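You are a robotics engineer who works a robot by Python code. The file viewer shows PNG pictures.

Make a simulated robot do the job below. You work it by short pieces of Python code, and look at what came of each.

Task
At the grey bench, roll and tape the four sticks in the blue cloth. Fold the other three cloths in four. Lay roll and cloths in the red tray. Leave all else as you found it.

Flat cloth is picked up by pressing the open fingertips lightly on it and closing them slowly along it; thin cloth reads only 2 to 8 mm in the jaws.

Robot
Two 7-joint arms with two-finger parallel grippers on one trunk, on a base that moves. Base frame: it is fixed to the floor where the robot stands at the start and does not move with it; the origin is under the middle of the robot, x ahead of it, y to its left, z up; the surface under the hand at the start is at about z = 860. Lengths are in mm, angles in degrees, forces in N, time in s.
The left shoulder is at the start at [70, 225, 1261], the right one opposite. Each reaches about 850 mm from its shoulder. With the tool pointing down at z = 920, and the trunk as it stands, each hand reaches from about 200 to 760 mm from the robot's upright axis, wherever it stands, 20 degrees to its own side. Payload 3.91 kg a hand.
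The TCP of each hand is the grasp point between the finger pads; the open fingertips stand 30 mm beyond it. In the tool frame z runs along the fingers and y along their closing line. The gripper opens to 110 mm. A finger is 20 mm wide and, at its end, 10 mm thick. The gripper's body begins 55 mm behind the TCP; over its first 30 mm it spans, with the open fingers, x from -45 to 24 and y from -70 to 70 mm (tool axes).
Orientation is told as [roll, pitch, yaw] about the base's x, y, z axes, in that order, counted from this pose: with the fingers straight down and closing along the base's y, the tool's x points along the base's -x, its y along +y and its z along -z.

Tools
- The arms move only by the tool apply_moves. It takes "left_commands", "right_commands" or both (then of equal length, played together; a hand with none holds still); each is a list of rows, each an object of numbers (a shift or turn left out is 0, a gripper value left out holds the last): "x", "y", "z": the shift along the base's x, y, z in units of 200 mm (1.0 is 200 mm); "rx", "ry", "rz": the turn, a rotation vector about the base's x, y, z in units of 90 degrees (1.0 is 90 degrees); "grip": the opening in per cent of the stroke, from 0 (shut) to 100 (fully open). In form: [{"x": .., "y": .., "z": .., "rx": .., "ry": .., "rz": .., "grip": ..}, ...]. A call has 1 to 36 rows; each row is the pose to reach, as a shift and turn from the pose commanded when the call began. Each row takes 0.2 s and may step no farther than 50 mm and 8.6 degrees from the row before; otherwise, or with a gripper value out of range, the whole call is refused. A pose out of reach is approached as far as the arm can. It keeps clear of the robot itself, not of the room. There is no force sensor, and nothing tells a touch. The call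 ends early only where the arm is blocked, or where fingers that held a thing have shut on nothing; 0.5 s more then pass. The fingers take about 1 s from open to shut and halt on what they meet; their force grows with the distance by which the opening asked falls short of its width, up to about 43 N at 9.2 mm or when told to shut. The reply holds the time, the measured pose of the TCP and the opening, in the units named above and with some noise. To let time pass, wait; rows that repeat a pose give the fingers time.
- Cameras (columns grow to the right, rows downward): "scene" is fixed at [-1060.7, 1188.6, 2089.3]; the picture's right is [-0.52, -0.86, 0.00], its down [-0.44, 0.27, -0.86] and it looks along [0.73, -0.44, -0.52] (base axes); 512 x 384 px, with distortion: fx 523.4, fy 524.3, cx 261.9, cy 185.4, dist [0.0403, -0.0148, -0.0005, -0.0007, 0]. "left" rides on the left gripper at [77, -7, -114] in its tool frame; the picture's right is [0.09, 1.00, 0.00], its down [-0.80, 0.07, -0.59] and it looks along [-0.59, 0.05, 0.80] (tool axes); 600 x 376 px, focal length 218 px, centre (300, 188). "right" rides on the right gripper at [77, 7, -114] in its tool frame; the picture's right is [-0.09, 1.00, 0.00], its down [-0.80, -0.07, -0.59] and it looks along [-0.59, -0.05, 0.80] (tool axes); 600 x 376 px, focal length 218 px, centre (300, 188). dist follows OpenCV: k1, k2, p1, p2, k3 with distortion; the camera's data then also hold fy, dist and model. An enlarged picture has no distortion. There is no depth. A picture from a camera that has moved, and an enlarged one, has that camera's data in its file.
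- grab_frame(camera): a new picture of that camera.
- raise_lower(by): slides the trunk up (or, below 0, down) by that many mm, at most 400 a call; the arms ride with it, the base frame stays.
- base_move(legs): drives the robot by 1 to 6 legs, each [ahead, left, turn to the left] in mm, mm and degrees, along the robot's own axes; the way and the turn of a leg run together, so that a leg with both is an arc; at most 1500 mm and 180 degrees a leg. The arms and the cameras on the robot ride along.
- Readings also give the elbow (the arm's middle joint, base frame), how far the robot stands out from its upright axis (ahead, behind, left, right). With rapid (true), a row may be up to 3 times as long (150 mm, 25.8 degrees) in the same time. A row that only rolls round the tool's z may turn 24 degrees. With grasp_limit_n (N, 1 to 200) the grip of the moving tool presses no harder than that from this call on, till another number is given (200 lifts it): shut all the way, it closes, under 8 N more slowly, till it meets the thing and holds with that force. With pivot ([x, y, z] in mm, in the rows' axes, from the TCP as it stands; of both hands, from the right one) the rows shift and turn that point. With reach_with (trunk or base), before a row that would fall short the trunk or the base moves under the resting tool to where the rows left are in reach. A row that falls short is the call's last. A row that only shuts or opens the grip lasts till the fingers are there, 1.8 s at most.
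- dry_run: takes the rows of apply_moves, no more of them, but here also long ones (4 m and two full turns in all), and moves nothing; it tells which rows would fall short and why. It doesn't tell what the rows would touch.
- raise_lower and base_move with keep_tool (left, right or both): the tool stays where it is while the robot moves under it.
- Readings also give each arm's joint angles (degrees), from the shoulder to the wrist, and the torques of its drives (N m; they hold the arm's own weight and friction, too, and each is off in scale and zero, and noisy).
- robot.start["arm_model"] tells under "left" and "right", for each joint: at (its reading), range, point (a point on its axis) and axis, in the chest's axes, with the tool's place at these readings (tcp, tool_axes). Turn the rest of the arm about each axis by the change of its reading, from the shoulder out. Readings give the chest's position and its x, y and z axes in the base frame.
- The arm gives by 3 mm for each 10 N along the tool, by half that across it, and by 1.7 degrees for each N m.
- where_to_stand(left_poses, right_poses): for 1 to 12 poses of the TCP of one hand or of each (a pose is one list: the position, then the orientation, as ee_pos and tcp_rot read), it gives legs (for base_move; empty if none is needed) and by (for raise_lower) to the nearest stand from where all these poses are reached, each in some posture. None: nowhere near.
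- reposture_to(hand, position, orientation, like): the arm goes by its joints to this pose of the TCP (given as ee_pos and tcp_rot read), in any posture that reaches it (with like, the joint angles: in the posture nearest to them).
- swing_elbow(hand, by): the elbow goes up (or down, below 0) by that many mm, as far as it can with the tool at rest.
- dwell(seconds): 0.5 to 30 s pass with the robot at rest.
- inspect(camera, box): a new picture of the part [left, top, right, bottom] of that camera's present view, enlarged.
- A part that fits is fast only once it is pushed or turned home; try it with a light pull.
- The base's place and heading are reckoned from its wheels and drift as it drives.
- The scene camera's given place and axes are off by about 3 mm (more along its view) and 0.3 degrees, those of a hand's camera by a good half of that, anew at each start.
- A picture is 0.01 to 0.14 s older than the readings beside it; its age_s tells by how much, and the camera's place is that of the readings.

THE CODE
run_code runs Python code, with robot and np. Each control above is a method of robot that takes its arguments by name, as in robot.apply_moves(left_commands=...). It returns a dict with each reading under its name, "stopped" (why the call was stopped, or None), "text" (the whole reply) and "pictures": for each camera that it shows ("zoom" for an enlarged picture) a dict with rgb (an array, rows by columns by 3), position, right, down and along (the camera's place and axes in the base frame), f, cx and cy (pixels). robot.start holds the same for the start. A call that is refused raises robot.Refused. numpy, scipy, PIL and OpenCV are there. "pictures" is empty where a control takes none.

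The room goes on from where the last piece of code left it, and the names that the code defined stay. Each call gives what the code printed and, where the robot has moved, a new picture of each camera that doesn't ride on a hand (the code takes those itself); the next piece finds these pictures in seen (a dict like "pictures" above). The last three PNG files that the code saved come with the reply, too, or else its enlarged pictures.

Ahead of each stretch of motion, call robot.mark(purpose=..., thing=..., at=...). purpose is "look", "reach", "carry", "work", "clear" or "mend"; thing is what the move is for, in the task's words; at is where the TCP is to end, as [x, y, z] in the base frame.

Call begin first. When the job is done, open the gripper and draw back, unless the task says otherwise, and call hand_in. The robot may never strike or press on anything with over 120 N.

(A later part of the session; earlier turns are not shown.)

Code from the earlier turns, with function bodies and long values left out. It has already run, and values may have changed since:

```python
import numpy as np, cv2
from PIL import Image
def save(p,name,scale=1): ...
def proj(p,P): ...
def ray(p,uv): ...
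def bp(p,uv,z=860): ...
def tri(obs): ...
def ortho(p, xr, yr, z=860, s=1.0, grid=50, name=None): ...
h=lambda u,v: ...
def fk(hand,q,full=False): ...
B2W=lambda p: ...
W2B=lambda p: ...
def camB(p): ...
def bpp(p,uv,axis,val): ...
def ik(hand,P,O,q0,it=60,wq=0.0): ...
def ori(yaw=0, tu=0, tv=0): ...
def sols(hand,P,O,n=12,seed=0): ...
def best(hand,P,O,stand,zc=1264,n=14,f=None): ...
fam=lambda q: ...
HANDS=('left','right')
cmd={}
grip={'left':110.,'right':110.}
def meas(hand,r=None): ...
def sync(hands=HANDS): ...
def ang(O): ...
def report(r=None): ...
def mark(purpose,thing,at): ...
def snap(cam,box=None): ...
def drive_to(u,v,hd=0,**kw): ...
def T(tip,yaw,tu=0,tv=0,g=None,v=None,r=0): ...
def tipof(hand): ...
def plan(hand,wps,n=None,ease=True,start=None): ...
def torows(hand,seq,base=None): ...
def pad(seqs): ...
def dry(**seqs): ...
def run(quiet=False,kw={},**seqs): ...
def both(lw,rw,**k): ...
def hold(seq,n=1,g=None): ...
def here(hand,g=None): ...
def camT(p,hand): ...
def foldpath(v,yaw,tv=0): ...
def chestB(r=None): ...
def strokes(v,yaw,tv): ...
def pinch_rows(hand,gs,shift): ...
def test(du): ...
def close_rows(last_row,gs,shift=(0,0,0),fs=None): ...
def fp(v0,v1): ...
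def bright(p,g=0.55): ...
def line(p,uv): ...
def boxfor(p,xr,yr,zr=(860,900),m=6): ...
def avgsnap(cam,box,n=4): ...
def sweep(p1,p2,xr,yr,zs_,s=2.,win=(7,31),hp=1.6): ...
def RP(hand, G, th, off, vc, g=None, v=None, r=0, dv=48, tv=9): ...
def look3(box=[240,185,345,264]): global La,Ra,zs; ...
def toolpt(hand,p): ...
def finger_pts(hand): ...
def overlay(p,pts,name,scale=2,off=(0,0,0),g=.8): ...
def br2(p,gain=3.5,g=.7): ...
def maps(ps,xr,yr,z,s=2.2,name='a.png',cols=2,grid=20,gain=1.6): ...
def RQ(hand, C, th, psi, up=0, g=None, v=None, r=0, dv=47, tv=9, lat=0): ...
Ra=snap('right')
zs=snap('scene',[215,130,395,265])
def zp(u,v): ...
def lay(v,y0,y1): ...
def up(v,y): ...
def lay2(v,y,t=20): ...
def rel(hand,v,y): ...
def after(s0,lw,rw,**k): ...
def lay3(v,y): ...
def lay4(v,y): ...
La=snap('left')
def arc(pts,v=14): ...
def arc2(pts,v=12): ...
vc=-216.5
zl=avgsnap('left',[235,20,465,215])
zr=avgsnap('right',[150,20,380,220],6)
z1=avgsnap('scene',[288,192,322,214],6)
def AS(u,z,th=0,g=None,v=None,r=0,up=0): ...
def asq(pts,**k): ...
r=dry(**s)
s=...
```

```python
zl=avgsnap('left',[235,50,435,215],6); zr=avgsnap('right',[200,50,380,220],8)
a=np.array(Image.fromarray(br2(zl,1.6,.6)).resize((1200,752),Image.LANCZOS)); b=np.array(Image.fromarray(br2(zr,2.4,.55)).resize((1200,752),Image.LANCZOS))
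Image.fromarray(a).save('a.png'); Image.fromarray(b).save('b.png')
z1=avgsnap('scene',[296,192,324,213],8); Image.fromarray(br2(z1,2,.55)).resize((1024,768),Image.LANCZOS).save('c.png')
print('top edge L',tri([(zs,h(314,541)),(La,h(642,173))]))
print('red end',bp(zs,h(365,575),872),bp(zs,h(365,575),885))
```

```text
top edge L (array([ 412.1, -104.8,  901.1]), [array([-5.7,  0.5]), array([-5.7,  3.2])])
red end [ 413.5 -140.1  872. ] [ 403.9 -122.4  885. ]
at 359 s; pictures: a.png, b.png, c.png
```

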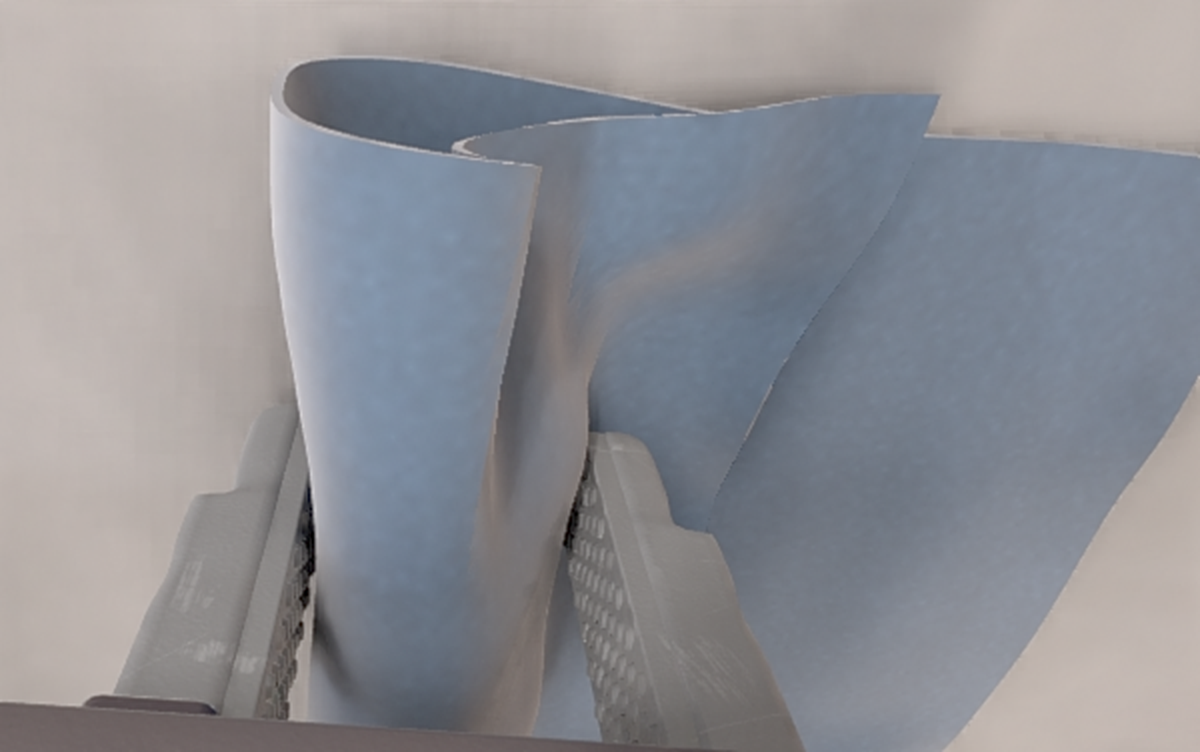

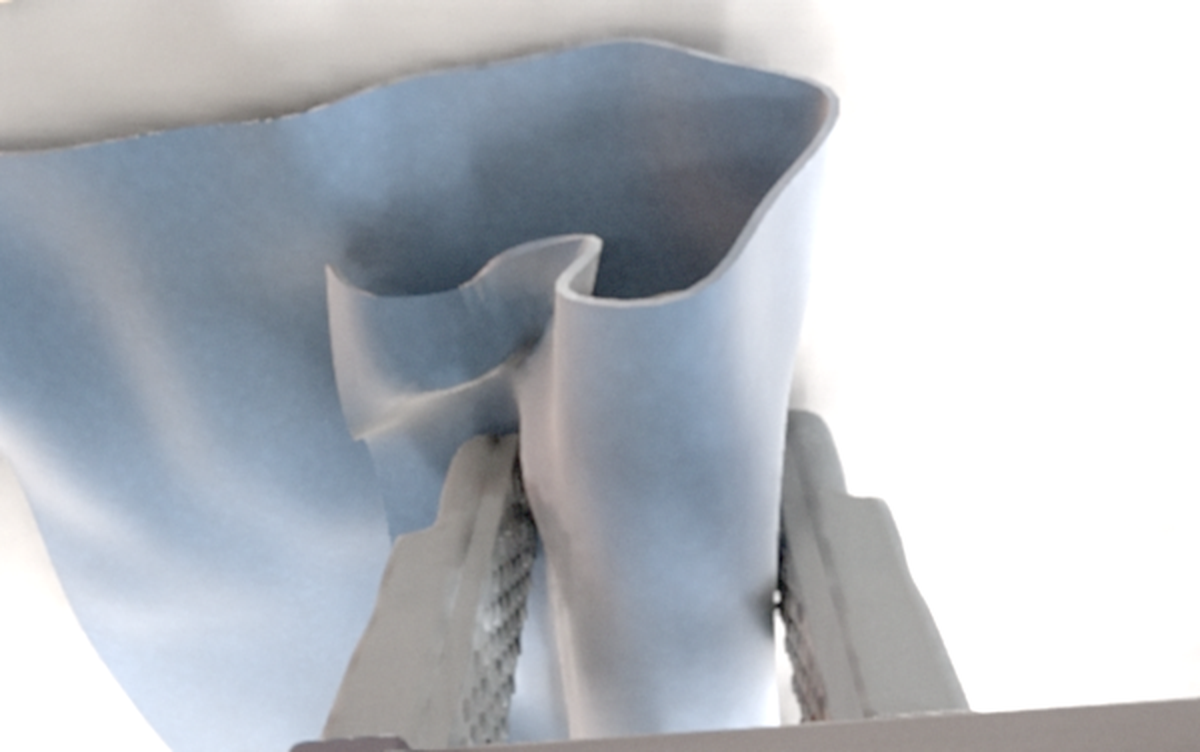

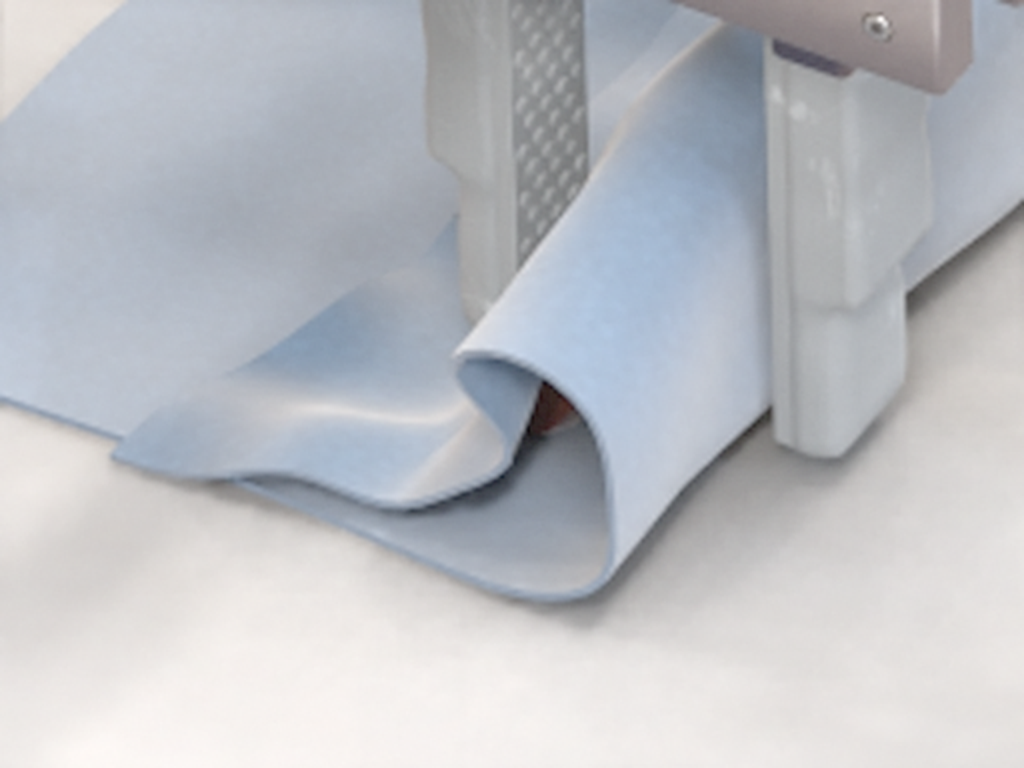

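```python
run(right=hold(here('right',36),2),kw=dict(grasp_limit_n=8))
```

```text
t 359.7 stopped None
left [ 411.1 -162.   895.8] [-89.9  -0.    9.2] err [-0.9  1.8  0.4] w 38.9 q [  83.   27. -118.  109.  -52.  -14.   77.]
right [ 411.4 -267.7  896.4] [90.3  0.  -9. ] err [-0.6  1.5  1. ] w 35.5 q [  81.   29. -116.  109.  -54.  -15.   75.]
stand [  58.  -215.5] -0.1 chest z 1334.5
at 360 s; pictures: scene
```

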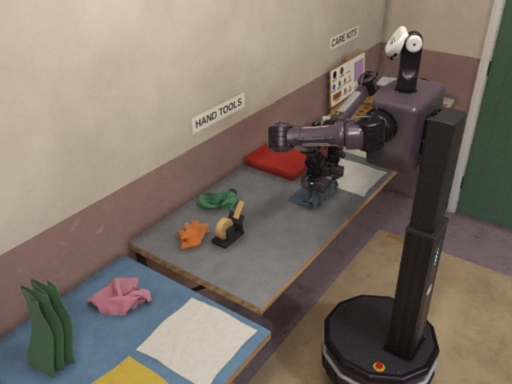

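```python
mark('work','blue cloth and sticks',[412,-163,925])
s=asq([AS(412,878,5,v=6)]); r=dry(**s); assert 'every row' in r['text']
run(**s); look3([290,170,350,215])
z1=avgsnap('scene',[296,190,324,211],8); Image.fromarray(br2(z1,2,.55)).resize((1024,768),Image.LANCZOS).save('c.png')
```

```text
3 rows: every row is in reach
t 360.9 stopped None
left [ 413.3 -162.4  908.4] [-89.8   4.7   9. ] err [-1.3  1.4  0.9] w 38.9 q [  84.   27. -116.  108.  -55.   -7.   78.]
right [ 414.  -268.3  908.5] [90.2  5.1 -8.9] err [-0.6  0.9  1. ] w 35.5 q [  82.   29. -114.  107.  -58.   -8.   75.]
stand [  58.  -215.5] -0.1 chest z 1334.5
at 361 s; pictures: scene, a.png, b.png, c.png
```

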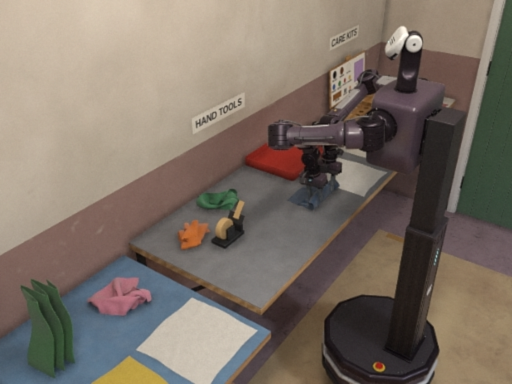

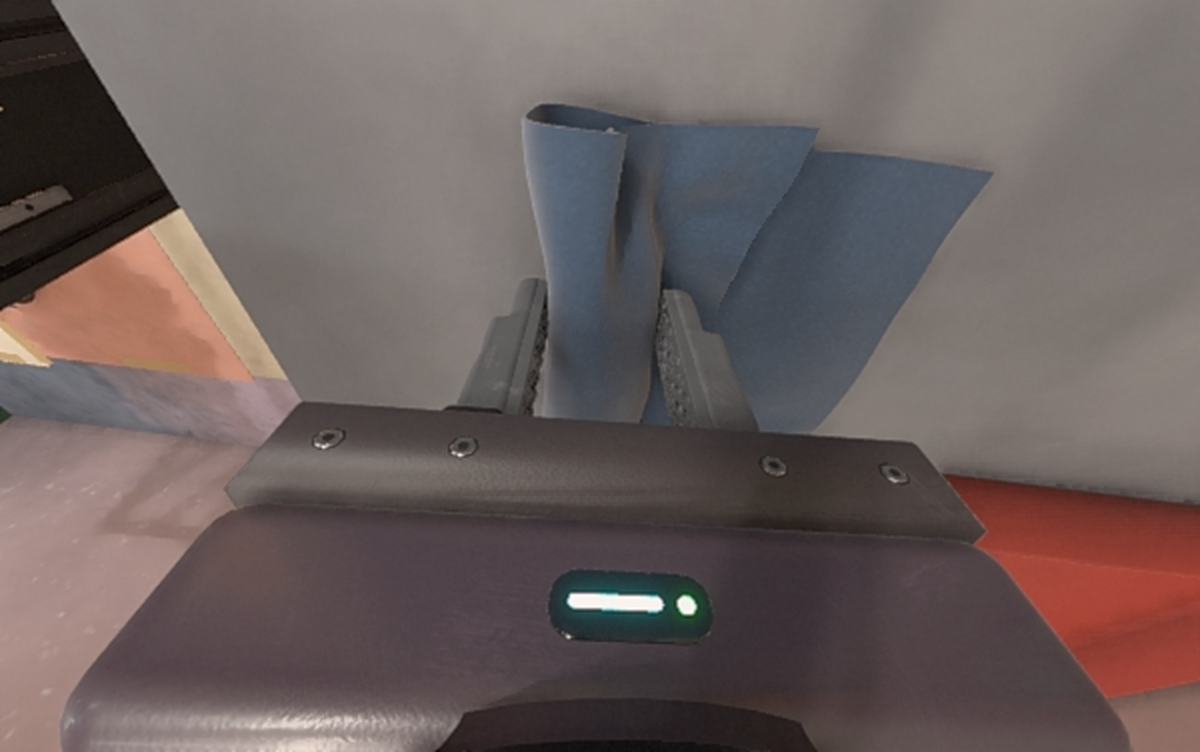

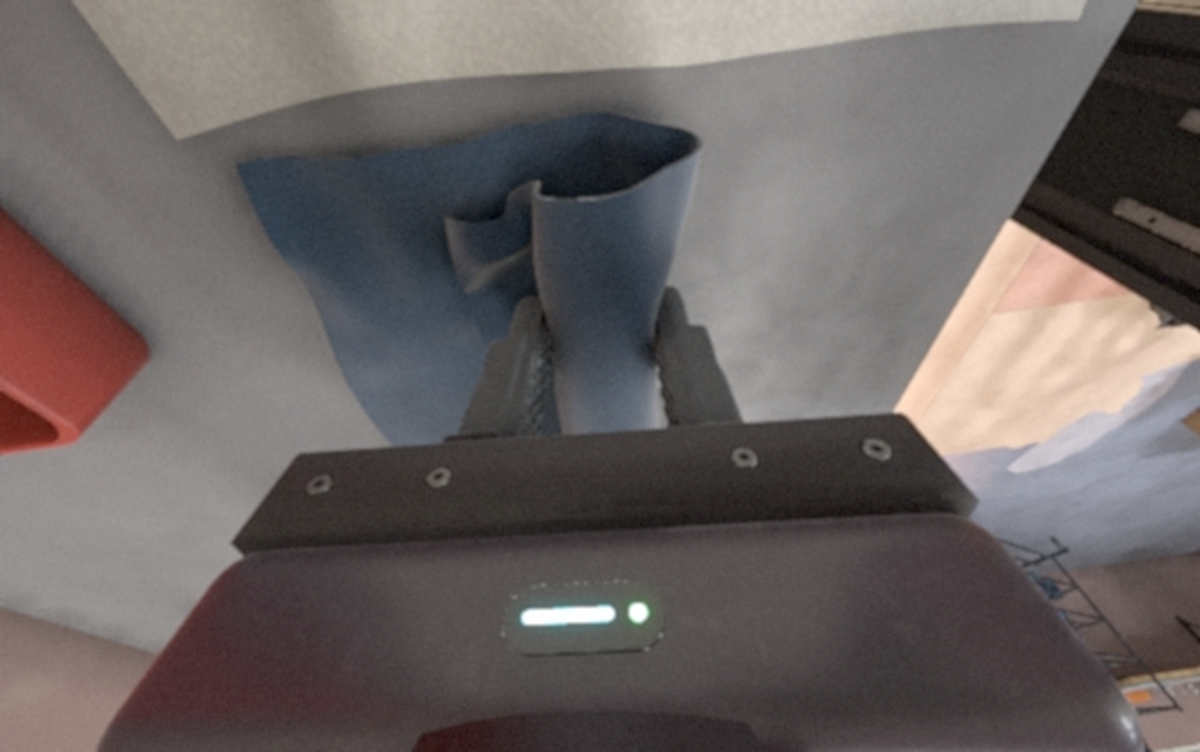

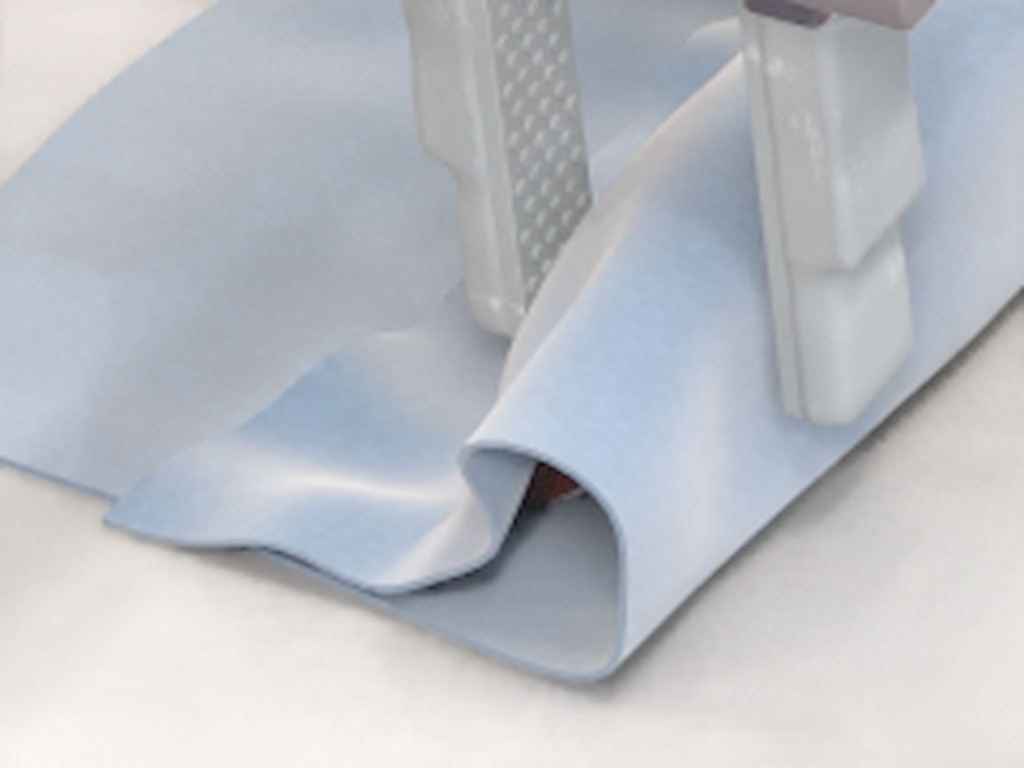

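```python
mark('mend','blue cloth and sticks',[412,-163,896])
s0={k:hold(here(k,56),1) for k in HANDS}
a=AS(413,865.5,0,g=56,v=8)
s=after(s0,[a[0]],[a[1]])
for k in HANDS:
    P,O,_=s[k][-1]; s[k]+=[(P+[d,0,0],O,g) for d,g in ((0,50),(-.5,44),(-1,39),(-2,35),(-3,32),(-3,32),(-3,32))]
r=dry(**s); assert 'every row' in r['text']
run(**s,kw=dict(grasp_limit_n=8)); look3([290,170,350,215])
z1=avgsnap('scene',[296,190,324,211],8); Image.fromarray(br2(z1,2,.55)).resize((1024,768),Image.LANCZOS).save('c.png')
```

```text
12 rows: every row is in reach
!! time: 367.4
left_ee_pos: [440.0, 18.8, 895.9]
left_tcp_rot: [0.2, -9.2, -66.0]
left_grip_width: 31.3
left_joint angles: [83.2, 27.2, -118.9, 109.5, -51.8, -14.6, 77.4]
left_joint torques: [12.32, -0.52, 9.35, 2.23, 0.2, -0.07, 0.1]
left_elbow: [308.0, 283.0, 1290.0]
right_ee_pos: [483.7, -77.3, 895.9]
right_tcp_rot: [0.4, -8.8, 114.0]
right_grip_width: 31.0
right_joint angles: [80.3, 28.7, -115.3, 108.7, -55.0, -15.1, 75.3]
right_joint torques: [14.61, 0.85, 6.03, 2.02, 0.45, 0.02, -0.01]
right_elbow: [587.0, -359.0, 1279.0]
left joints allow a turn about the tool's z of: [260.0, -100.0]
right joints allow a turn about the tool's z of: [110.0, -260.0]
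trunk travel left (down, up): [-828.0, 1
t 367.4 stopped stopped in row 11 (left hand): the held thing left the tool; the commanded pose is now the measured one
left [ 409.5 -162.1  895.9] [-90.   -0.2   9.2] err [-0.5  1.7  0.8] w 31.3 q [  83.   27. -119.  110.  -52.  -15.   77.]
right [ 410.2 -267.7  895.9] [90.   0.4 -8.8] err [0.2 1.5 0.8] w 31.0 q [  80.   29. -115.  109.  -55.  -15.   75.]
stand [  58.  -215.5] -0.1 chest z 1335.6
Traceback (most recent call last):
  File "code128", line 9, in <module>
    run(**s,kw=dict(grasp_limit_n=8)); look3([290,170,350,215])
    ~~~^^^^^^^^^^^^^^^^^^^^^^^^^^^^^^
  File "code9", line 48, in run
    print('!!',r['text'][:700]); report(); sync(tuple(seqs)); raise RuntimeError('stopped')
                                                              ^^^^^^^^^^^^^^^^^^^^^^^^^^^^^
RuntimeError: stopped
at 368 s; pictures: scene
```

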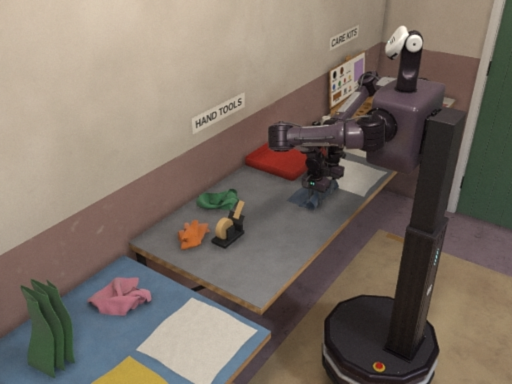

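```python
print(grip)
look3([290,170,350,215])
z1=avgsnap('scene',[296,188,326,211],8); Image.fromarray(br2(z1,2,.55)).resize((1024,768),Image.LANCZOS).save('c.png')
```

```text
{'left': 32, 'right': 32}
at 373 s; pictures: a.png, b.png, c.png
```

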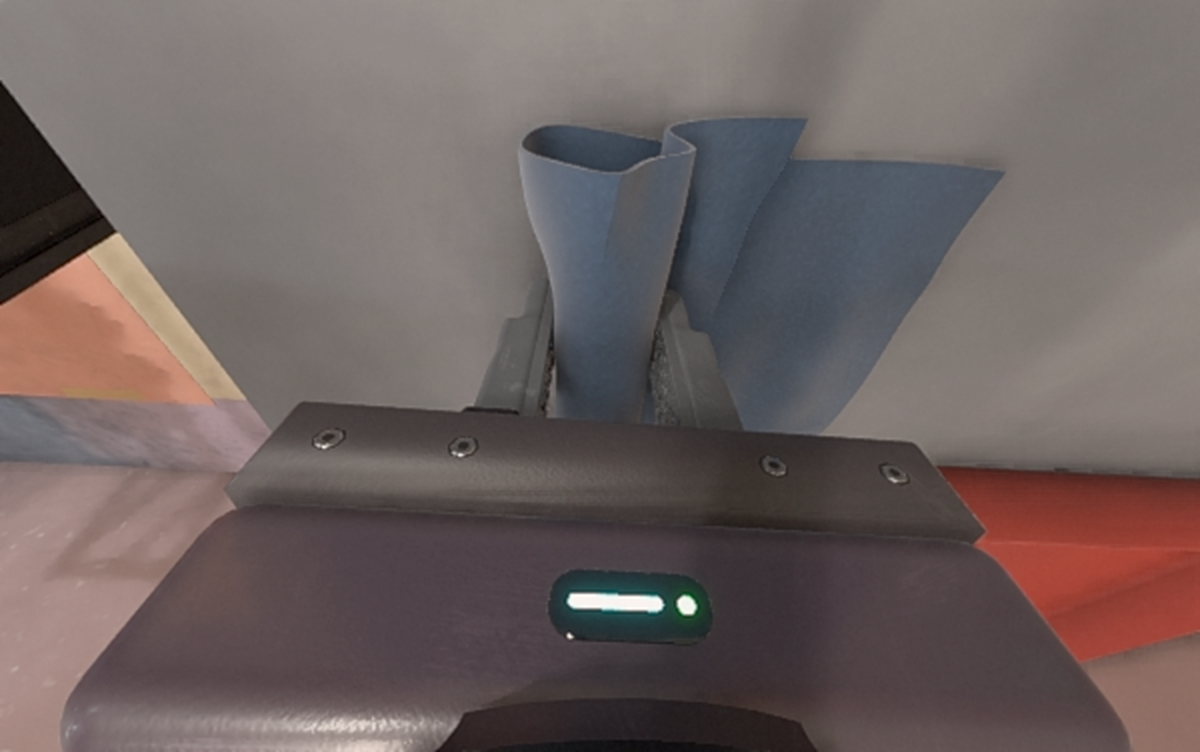

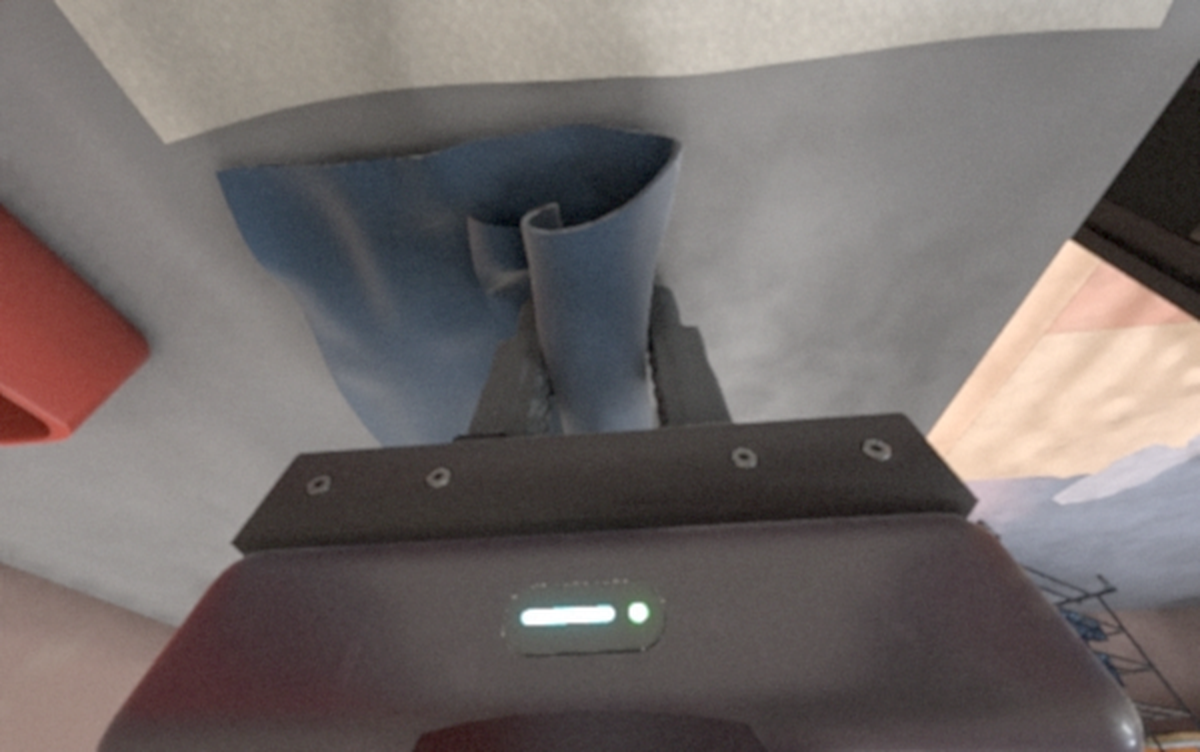

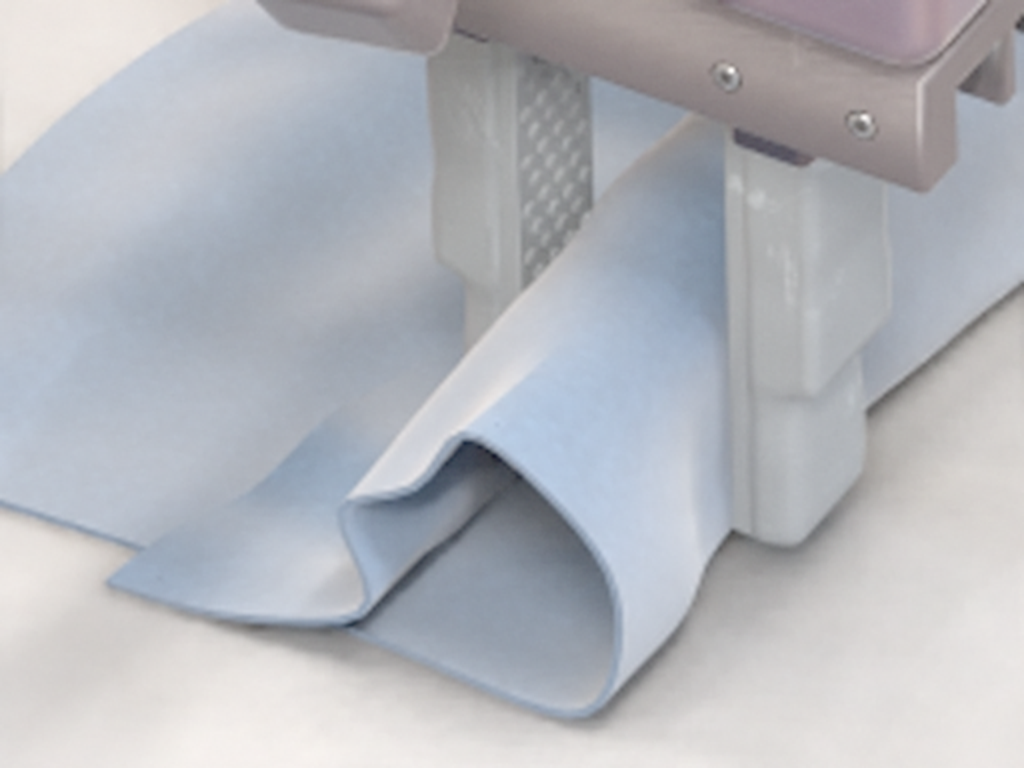

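```python
zl=avgsnap('left',[235,40,525,215],4); zr=avgsnap('right',[90,40,380,220],6)
maps([zl,zr],(350,550),(-340,-90),864,s=2.9,name='a.png',gain=1.5,cols=2)
z1=avgsnap('scene',[290,172,350,217],8); im=br2(z1,2,.55)
im=cv2.resize(im,(1024,768),interpolation=cv2.INTER_CUBIC)
for z in (880,900,920,940):
    for u,c in ((410,(255,0,0)),):
        q=proj(z1,np.array([[u,-140,z],[u,-290,z]],float))*2
        cv2.line(im,tuple(q[0].astype(int)),tuple(q[1].astype(int)),c,1); cv2.putText(im,str(z),tuple(q[0].astype(int)),0,.4,c,1)
Image.fromarray(im).save('b.png')
```

```text
at 373 s; pictures: a.png, b.png
```

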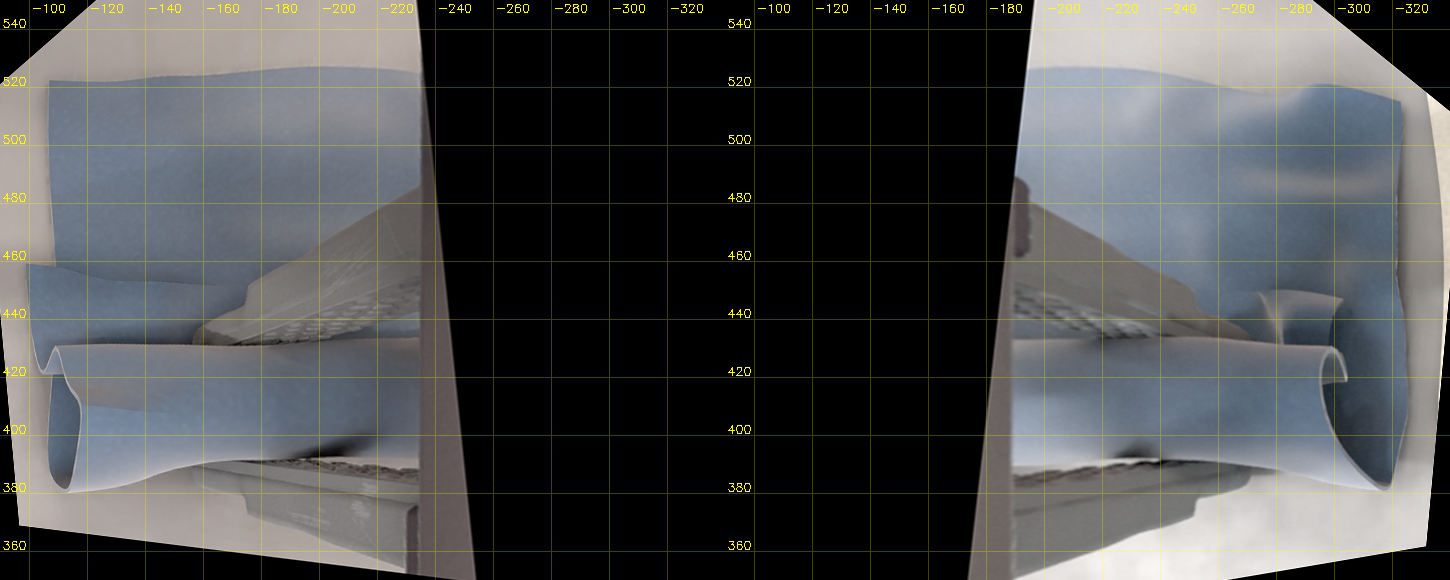

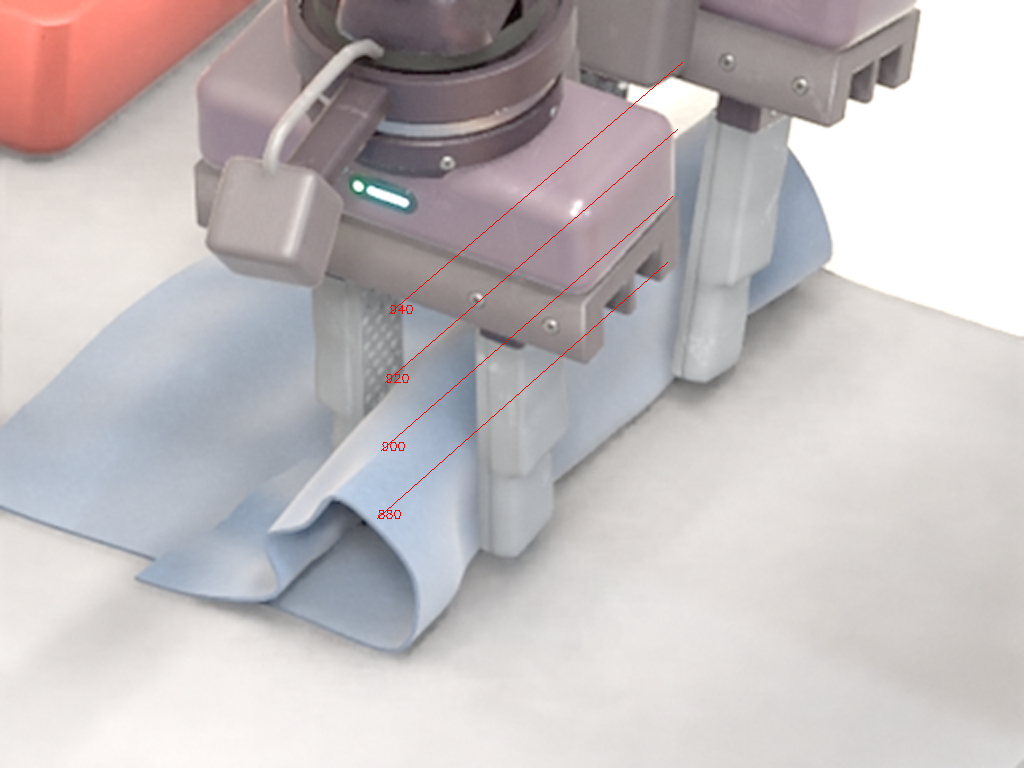

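```python
def FT(Fu,Fz,th,g,v=None,r=0):
    t=np.radians(th); return AS(Fu-g/2*np.cos(t),Fz+g/2*np.sin(t),th,g=g,v=v,r=r)
mark('work','blue cloth and sticks',[445,-163,907])
pts=[FT(427+.1*th,865.6+7.5*np.sin(np.radians(th)),th,g,v=5) for th,g in ((12,32),(25,35),(38,38),(50,42))]
s=asq(pts); r=dry(**s)
```

```text
8 rows: every row is in reach
at 373 s; pictures: scene
```

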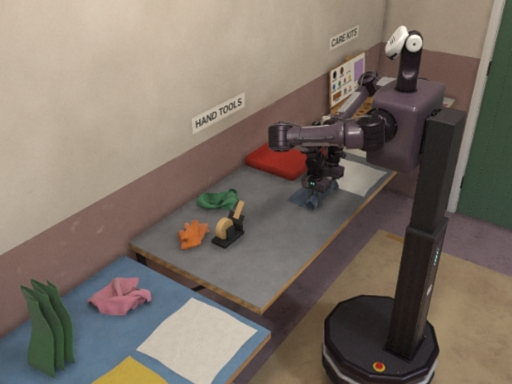

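```python
out=[FT(445,873,49,56,v=10),FT(468,880,44,60,v=14),FT(485,915,30,62,v=24)]
r2=dry(**asq(pts+out))
s=asq(pts,n=11); run(**s); look3([275,160,345,213])
```

```text
12 rows: every row is in reach
Traceback (most recent call last):
  File "code132", line 4, in <module>
    s=asq(pts,n=11); run(**s); look3([275,160,345,213])
  File "code123", line 4, in asq
    def asq(pts,**k): return both([p[0] for p in pts],[p[1] for p in pts],**k)
                             ~~~~^^^^^^^^^^^^^^^^^^^^^^^^^^^^^^^^^^^^^^^^^^^^^
  File "code9", line 53, in both
    return dict(left=plan('left',lw,n=n,**k),right=plan('right',rw,n=n,**k))
                     ~~~~^^^^^^^^^^^^^^^^^^^
TypeError: plan() got multiple values for keyword argument 'n'
at 373 s; pictures: scene
```

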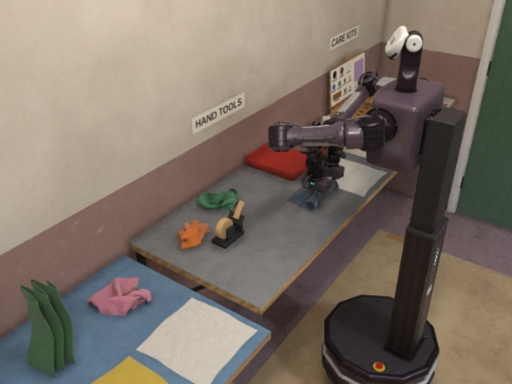

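```python
def both(lw,rw,n=0,**k):
    n=max(n,len(plan('left',lw,**k)),len(plan('right',rw,**k)))
    return dict(left=plan('left',lw,n=n,**k),right=plan('right',rw,n=n,**k))
s=asq(pts,n=11); run(**s); look3([275,160,345,213])
```

```text
t 377.1 stopped None
left [ 442.2 -164.2  906.2] [-89.9  49.9   9. ] err [ 1.  -0.3 -0.3] w 42.1 q [  83.   -2. -138.   56.  -64.   67.   58.]
right [ 440.9 -269.1  906.4] [89.9 50.  -9.1] err [-0.3  0.1 -0.1] w 42.6 q [  81.   -1. -135.   53.  -72.   64.   51.]
stand [  58.  -215.5] -0.1 chest z 1335.4
at 377 s; pictures: scene, a.png, b.png, c.png
```

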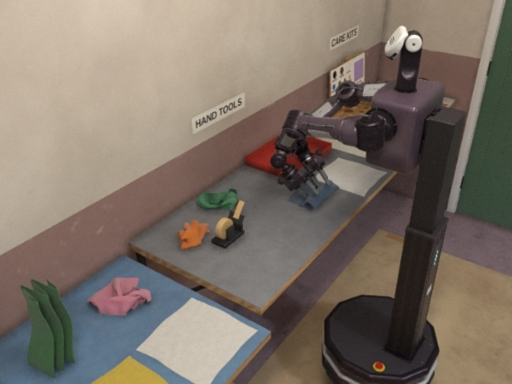

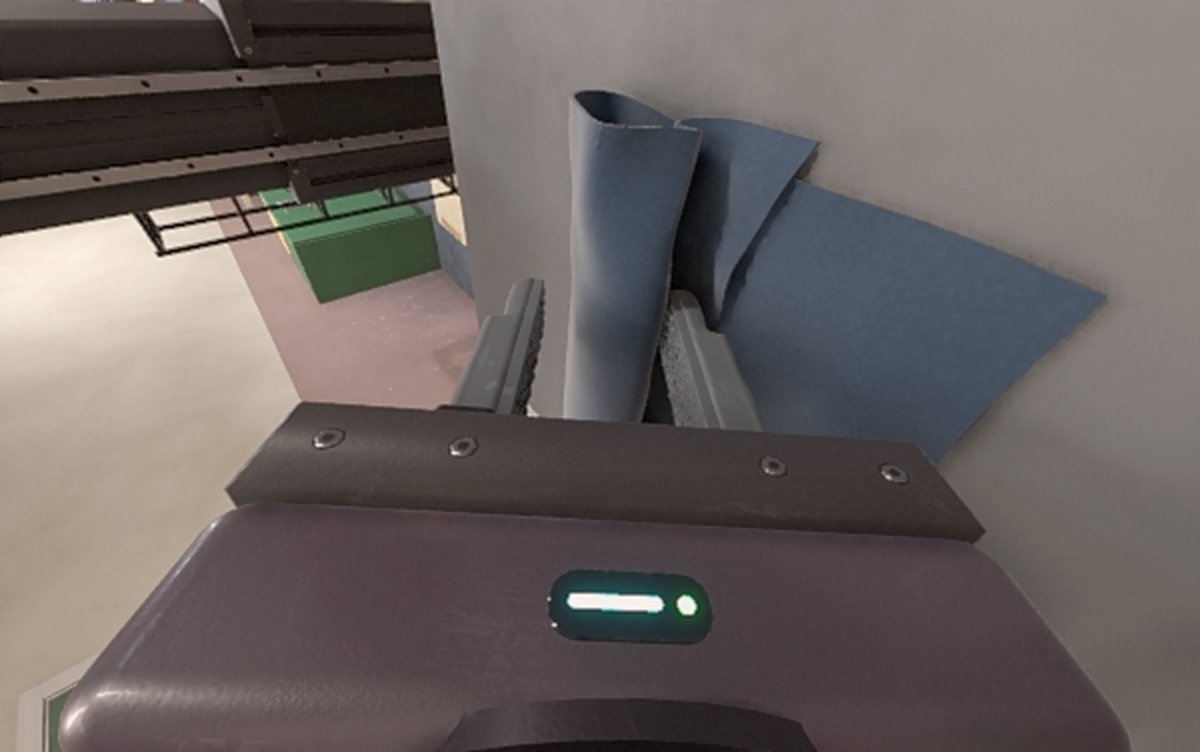

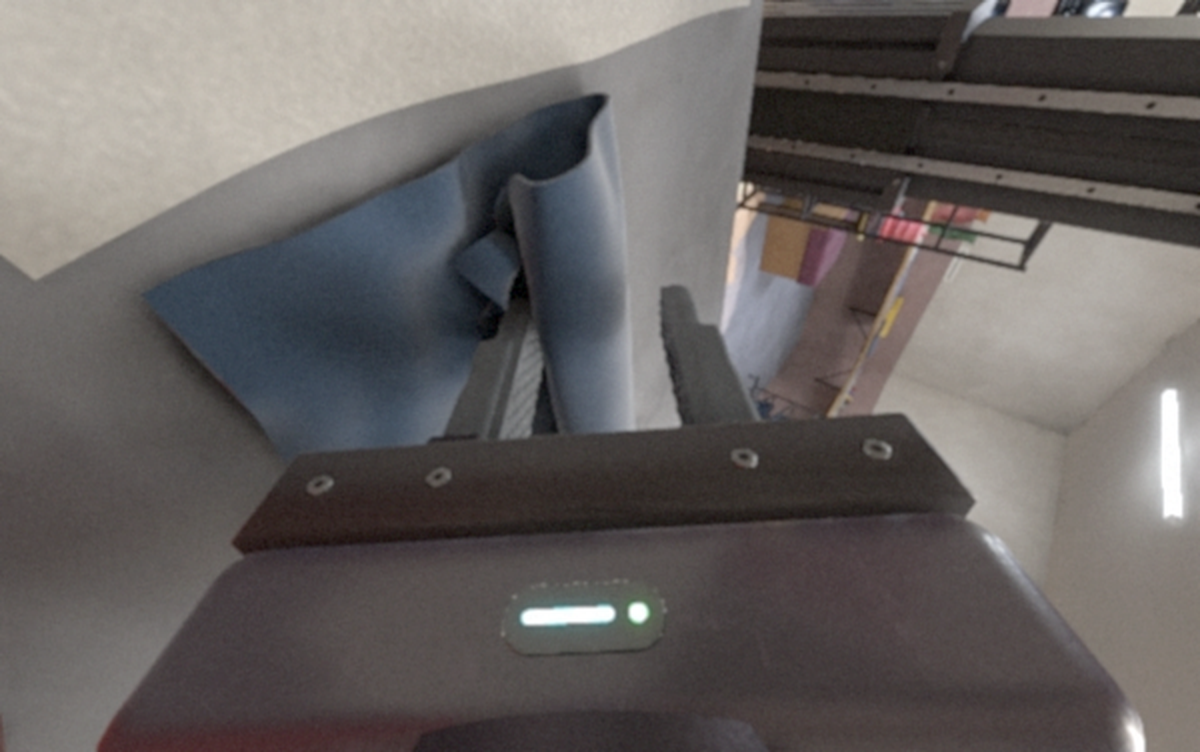

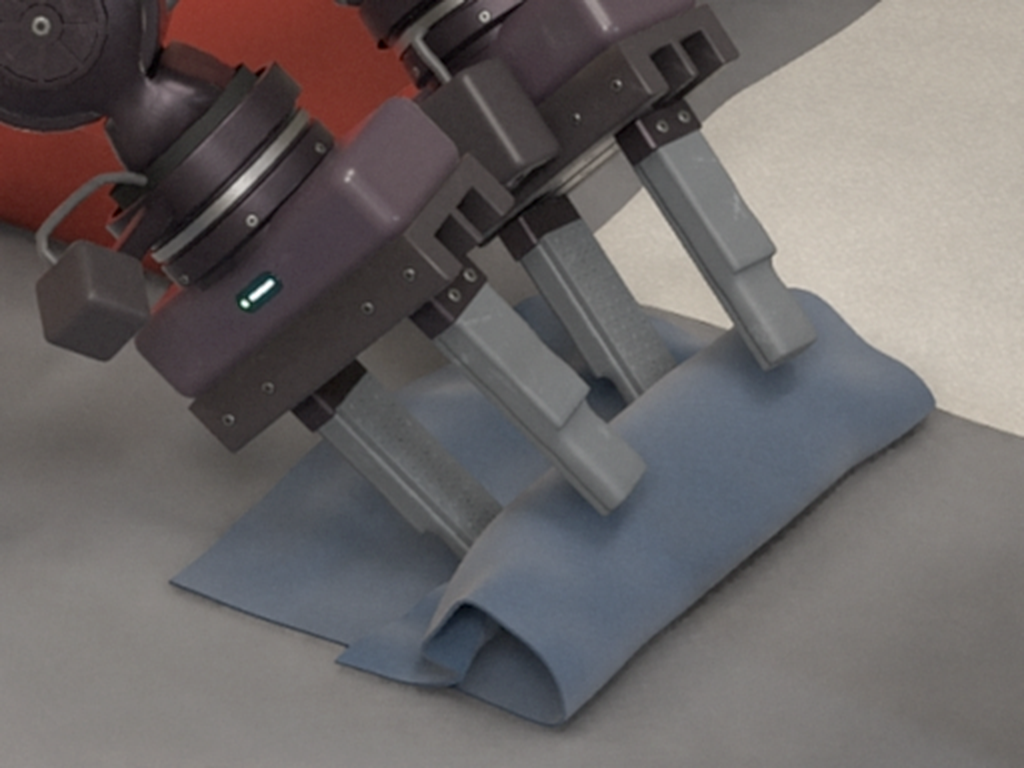

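```python
mark('reach','blue cloth far hem',[514,-150,945])
out=[FT(443,872,49,52,v=6,r=4),FT(462,876,45,58,v=10,r=8),FT(490,905,32,62,v=20,r=15)]
lw=[p[0] for p in out]+[T([500,-128,935],-120,12,4,g=62,r=25),T([512,-143,922],-180,0,0,g=62)]
rw=[p[1] for p in out]+[T([500,-302,935],120,12,-4,g=62,r=25),T([510,-284,922],180,0,0,g=62)]
s=both(lw,rw); r=dry(**s); assert 'every row' in r['text']
run(**s); look3([280,160,350,213])
```

```text
18 rows: every row is in reach
t 381.7 stopped None
left [ 512.2 -142.6  952. ] [180.    0.1  -0. ] err [0.2 0.4 0. ] w 63.1 q [ 103.   14. -130.   96.  -52.    8.   -9.]
right [ 509.8 -283.8  952.3] [180.    0.2  -0. ] err [-0.2  0.2  0.3] w 62.5 q [ 102.   15. -129.   97.  -53.    8.  -10.]
stand [  58.  -215.5] -0.1 chest z 1335.2
at 382 s; pictures: scene, a.png, b.png, c.png
```

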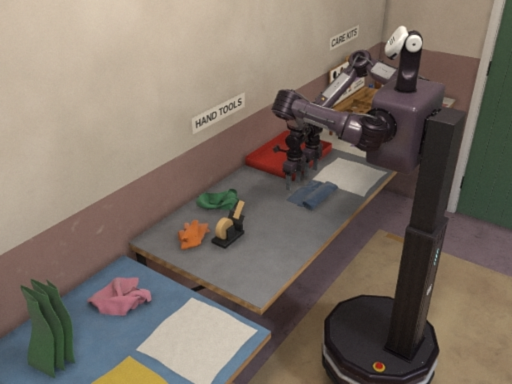

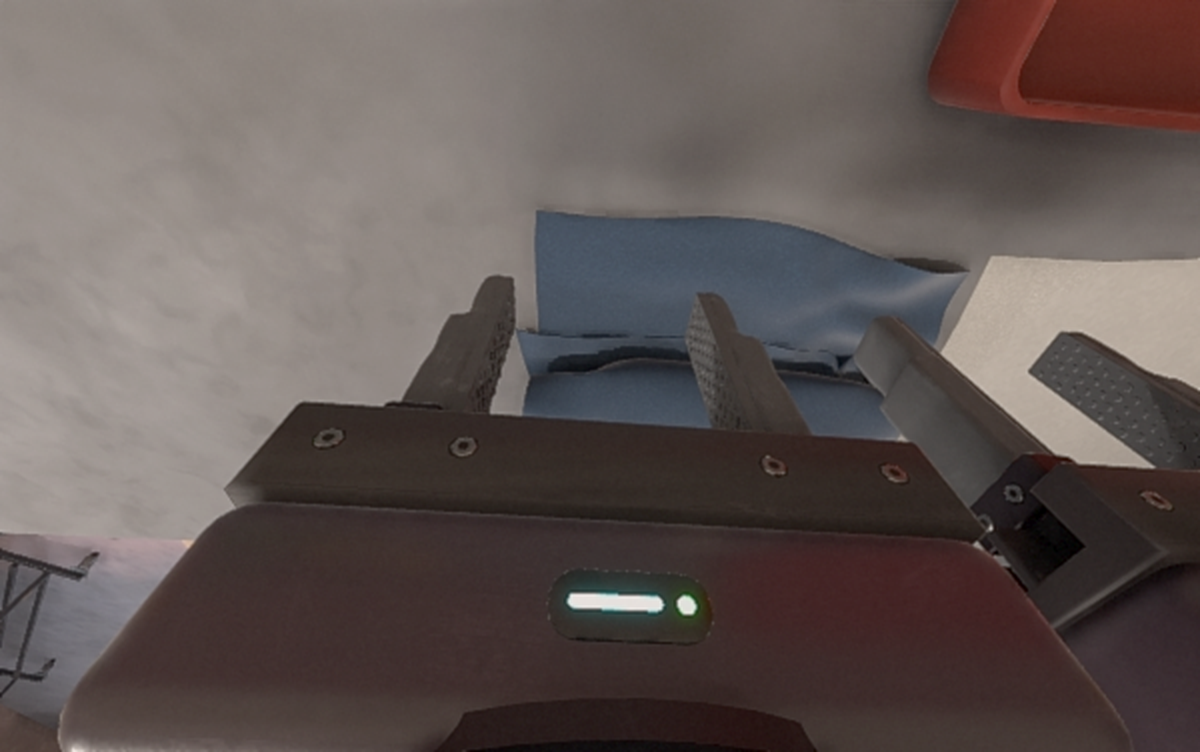

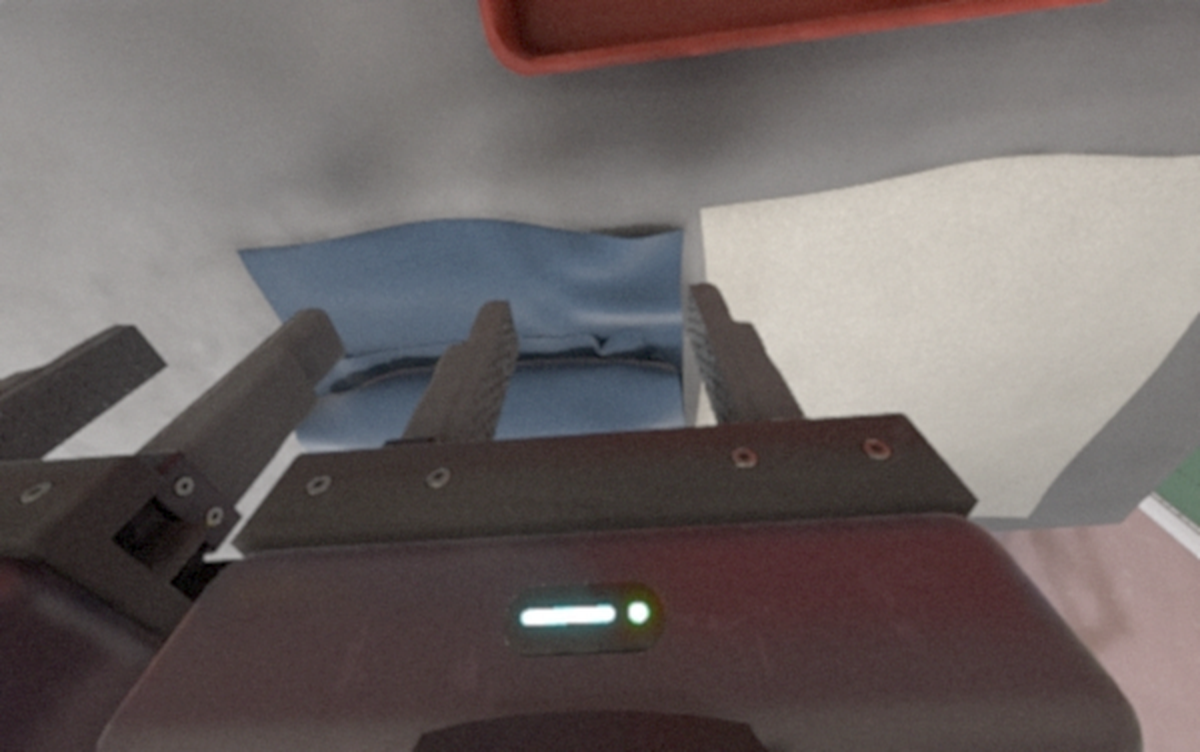

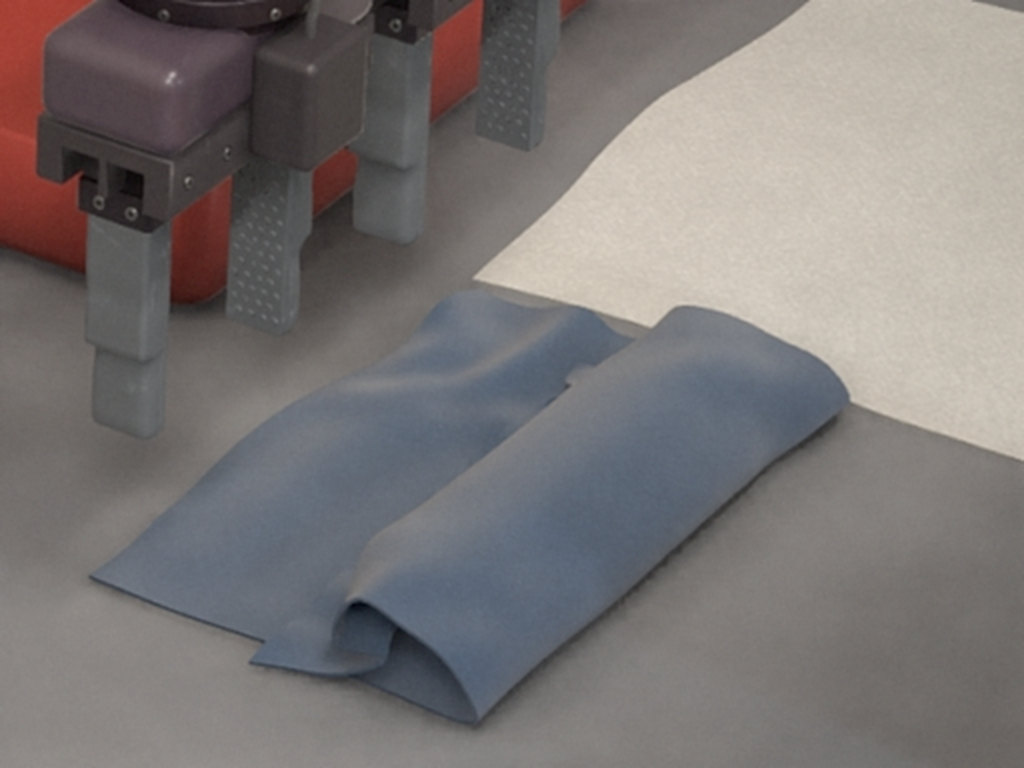

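```python
zl=avgsnap('left',[245,90,505,225],4); zr=avgsnap('right',[105,90,365,225],6); z1=avgsnap('scene',[282,175,345,213],6)
maps([zl,zr,z1],(370,550),(-345,-90),863,s=2.6,name='a.png',gain=1.5,cols=2)
print('R corner',tri([(La,h(968,272)),(Ra,h(683,230))]),'L corner',tri([(La,h(537,211)),(Ra,h(238,251))]))
print('top of left end',bp(zs,h(358,600),885),bp(zs,h(358,600),895))
```

```text
R corner (array([ 519. , -321.8,  866.7]), [array([-0.2,  0.6]), array([-0. , -0.6])]) L corner (array([ 528. , -112.9,  864.6]), [array([-0. ,  1.7]), array([-0.6, -1.6])])
top of left end [ 437.3 -120.8  885. ] [ 429.7 -107.2  895. ]
at 382 s; pictures: a.png
```

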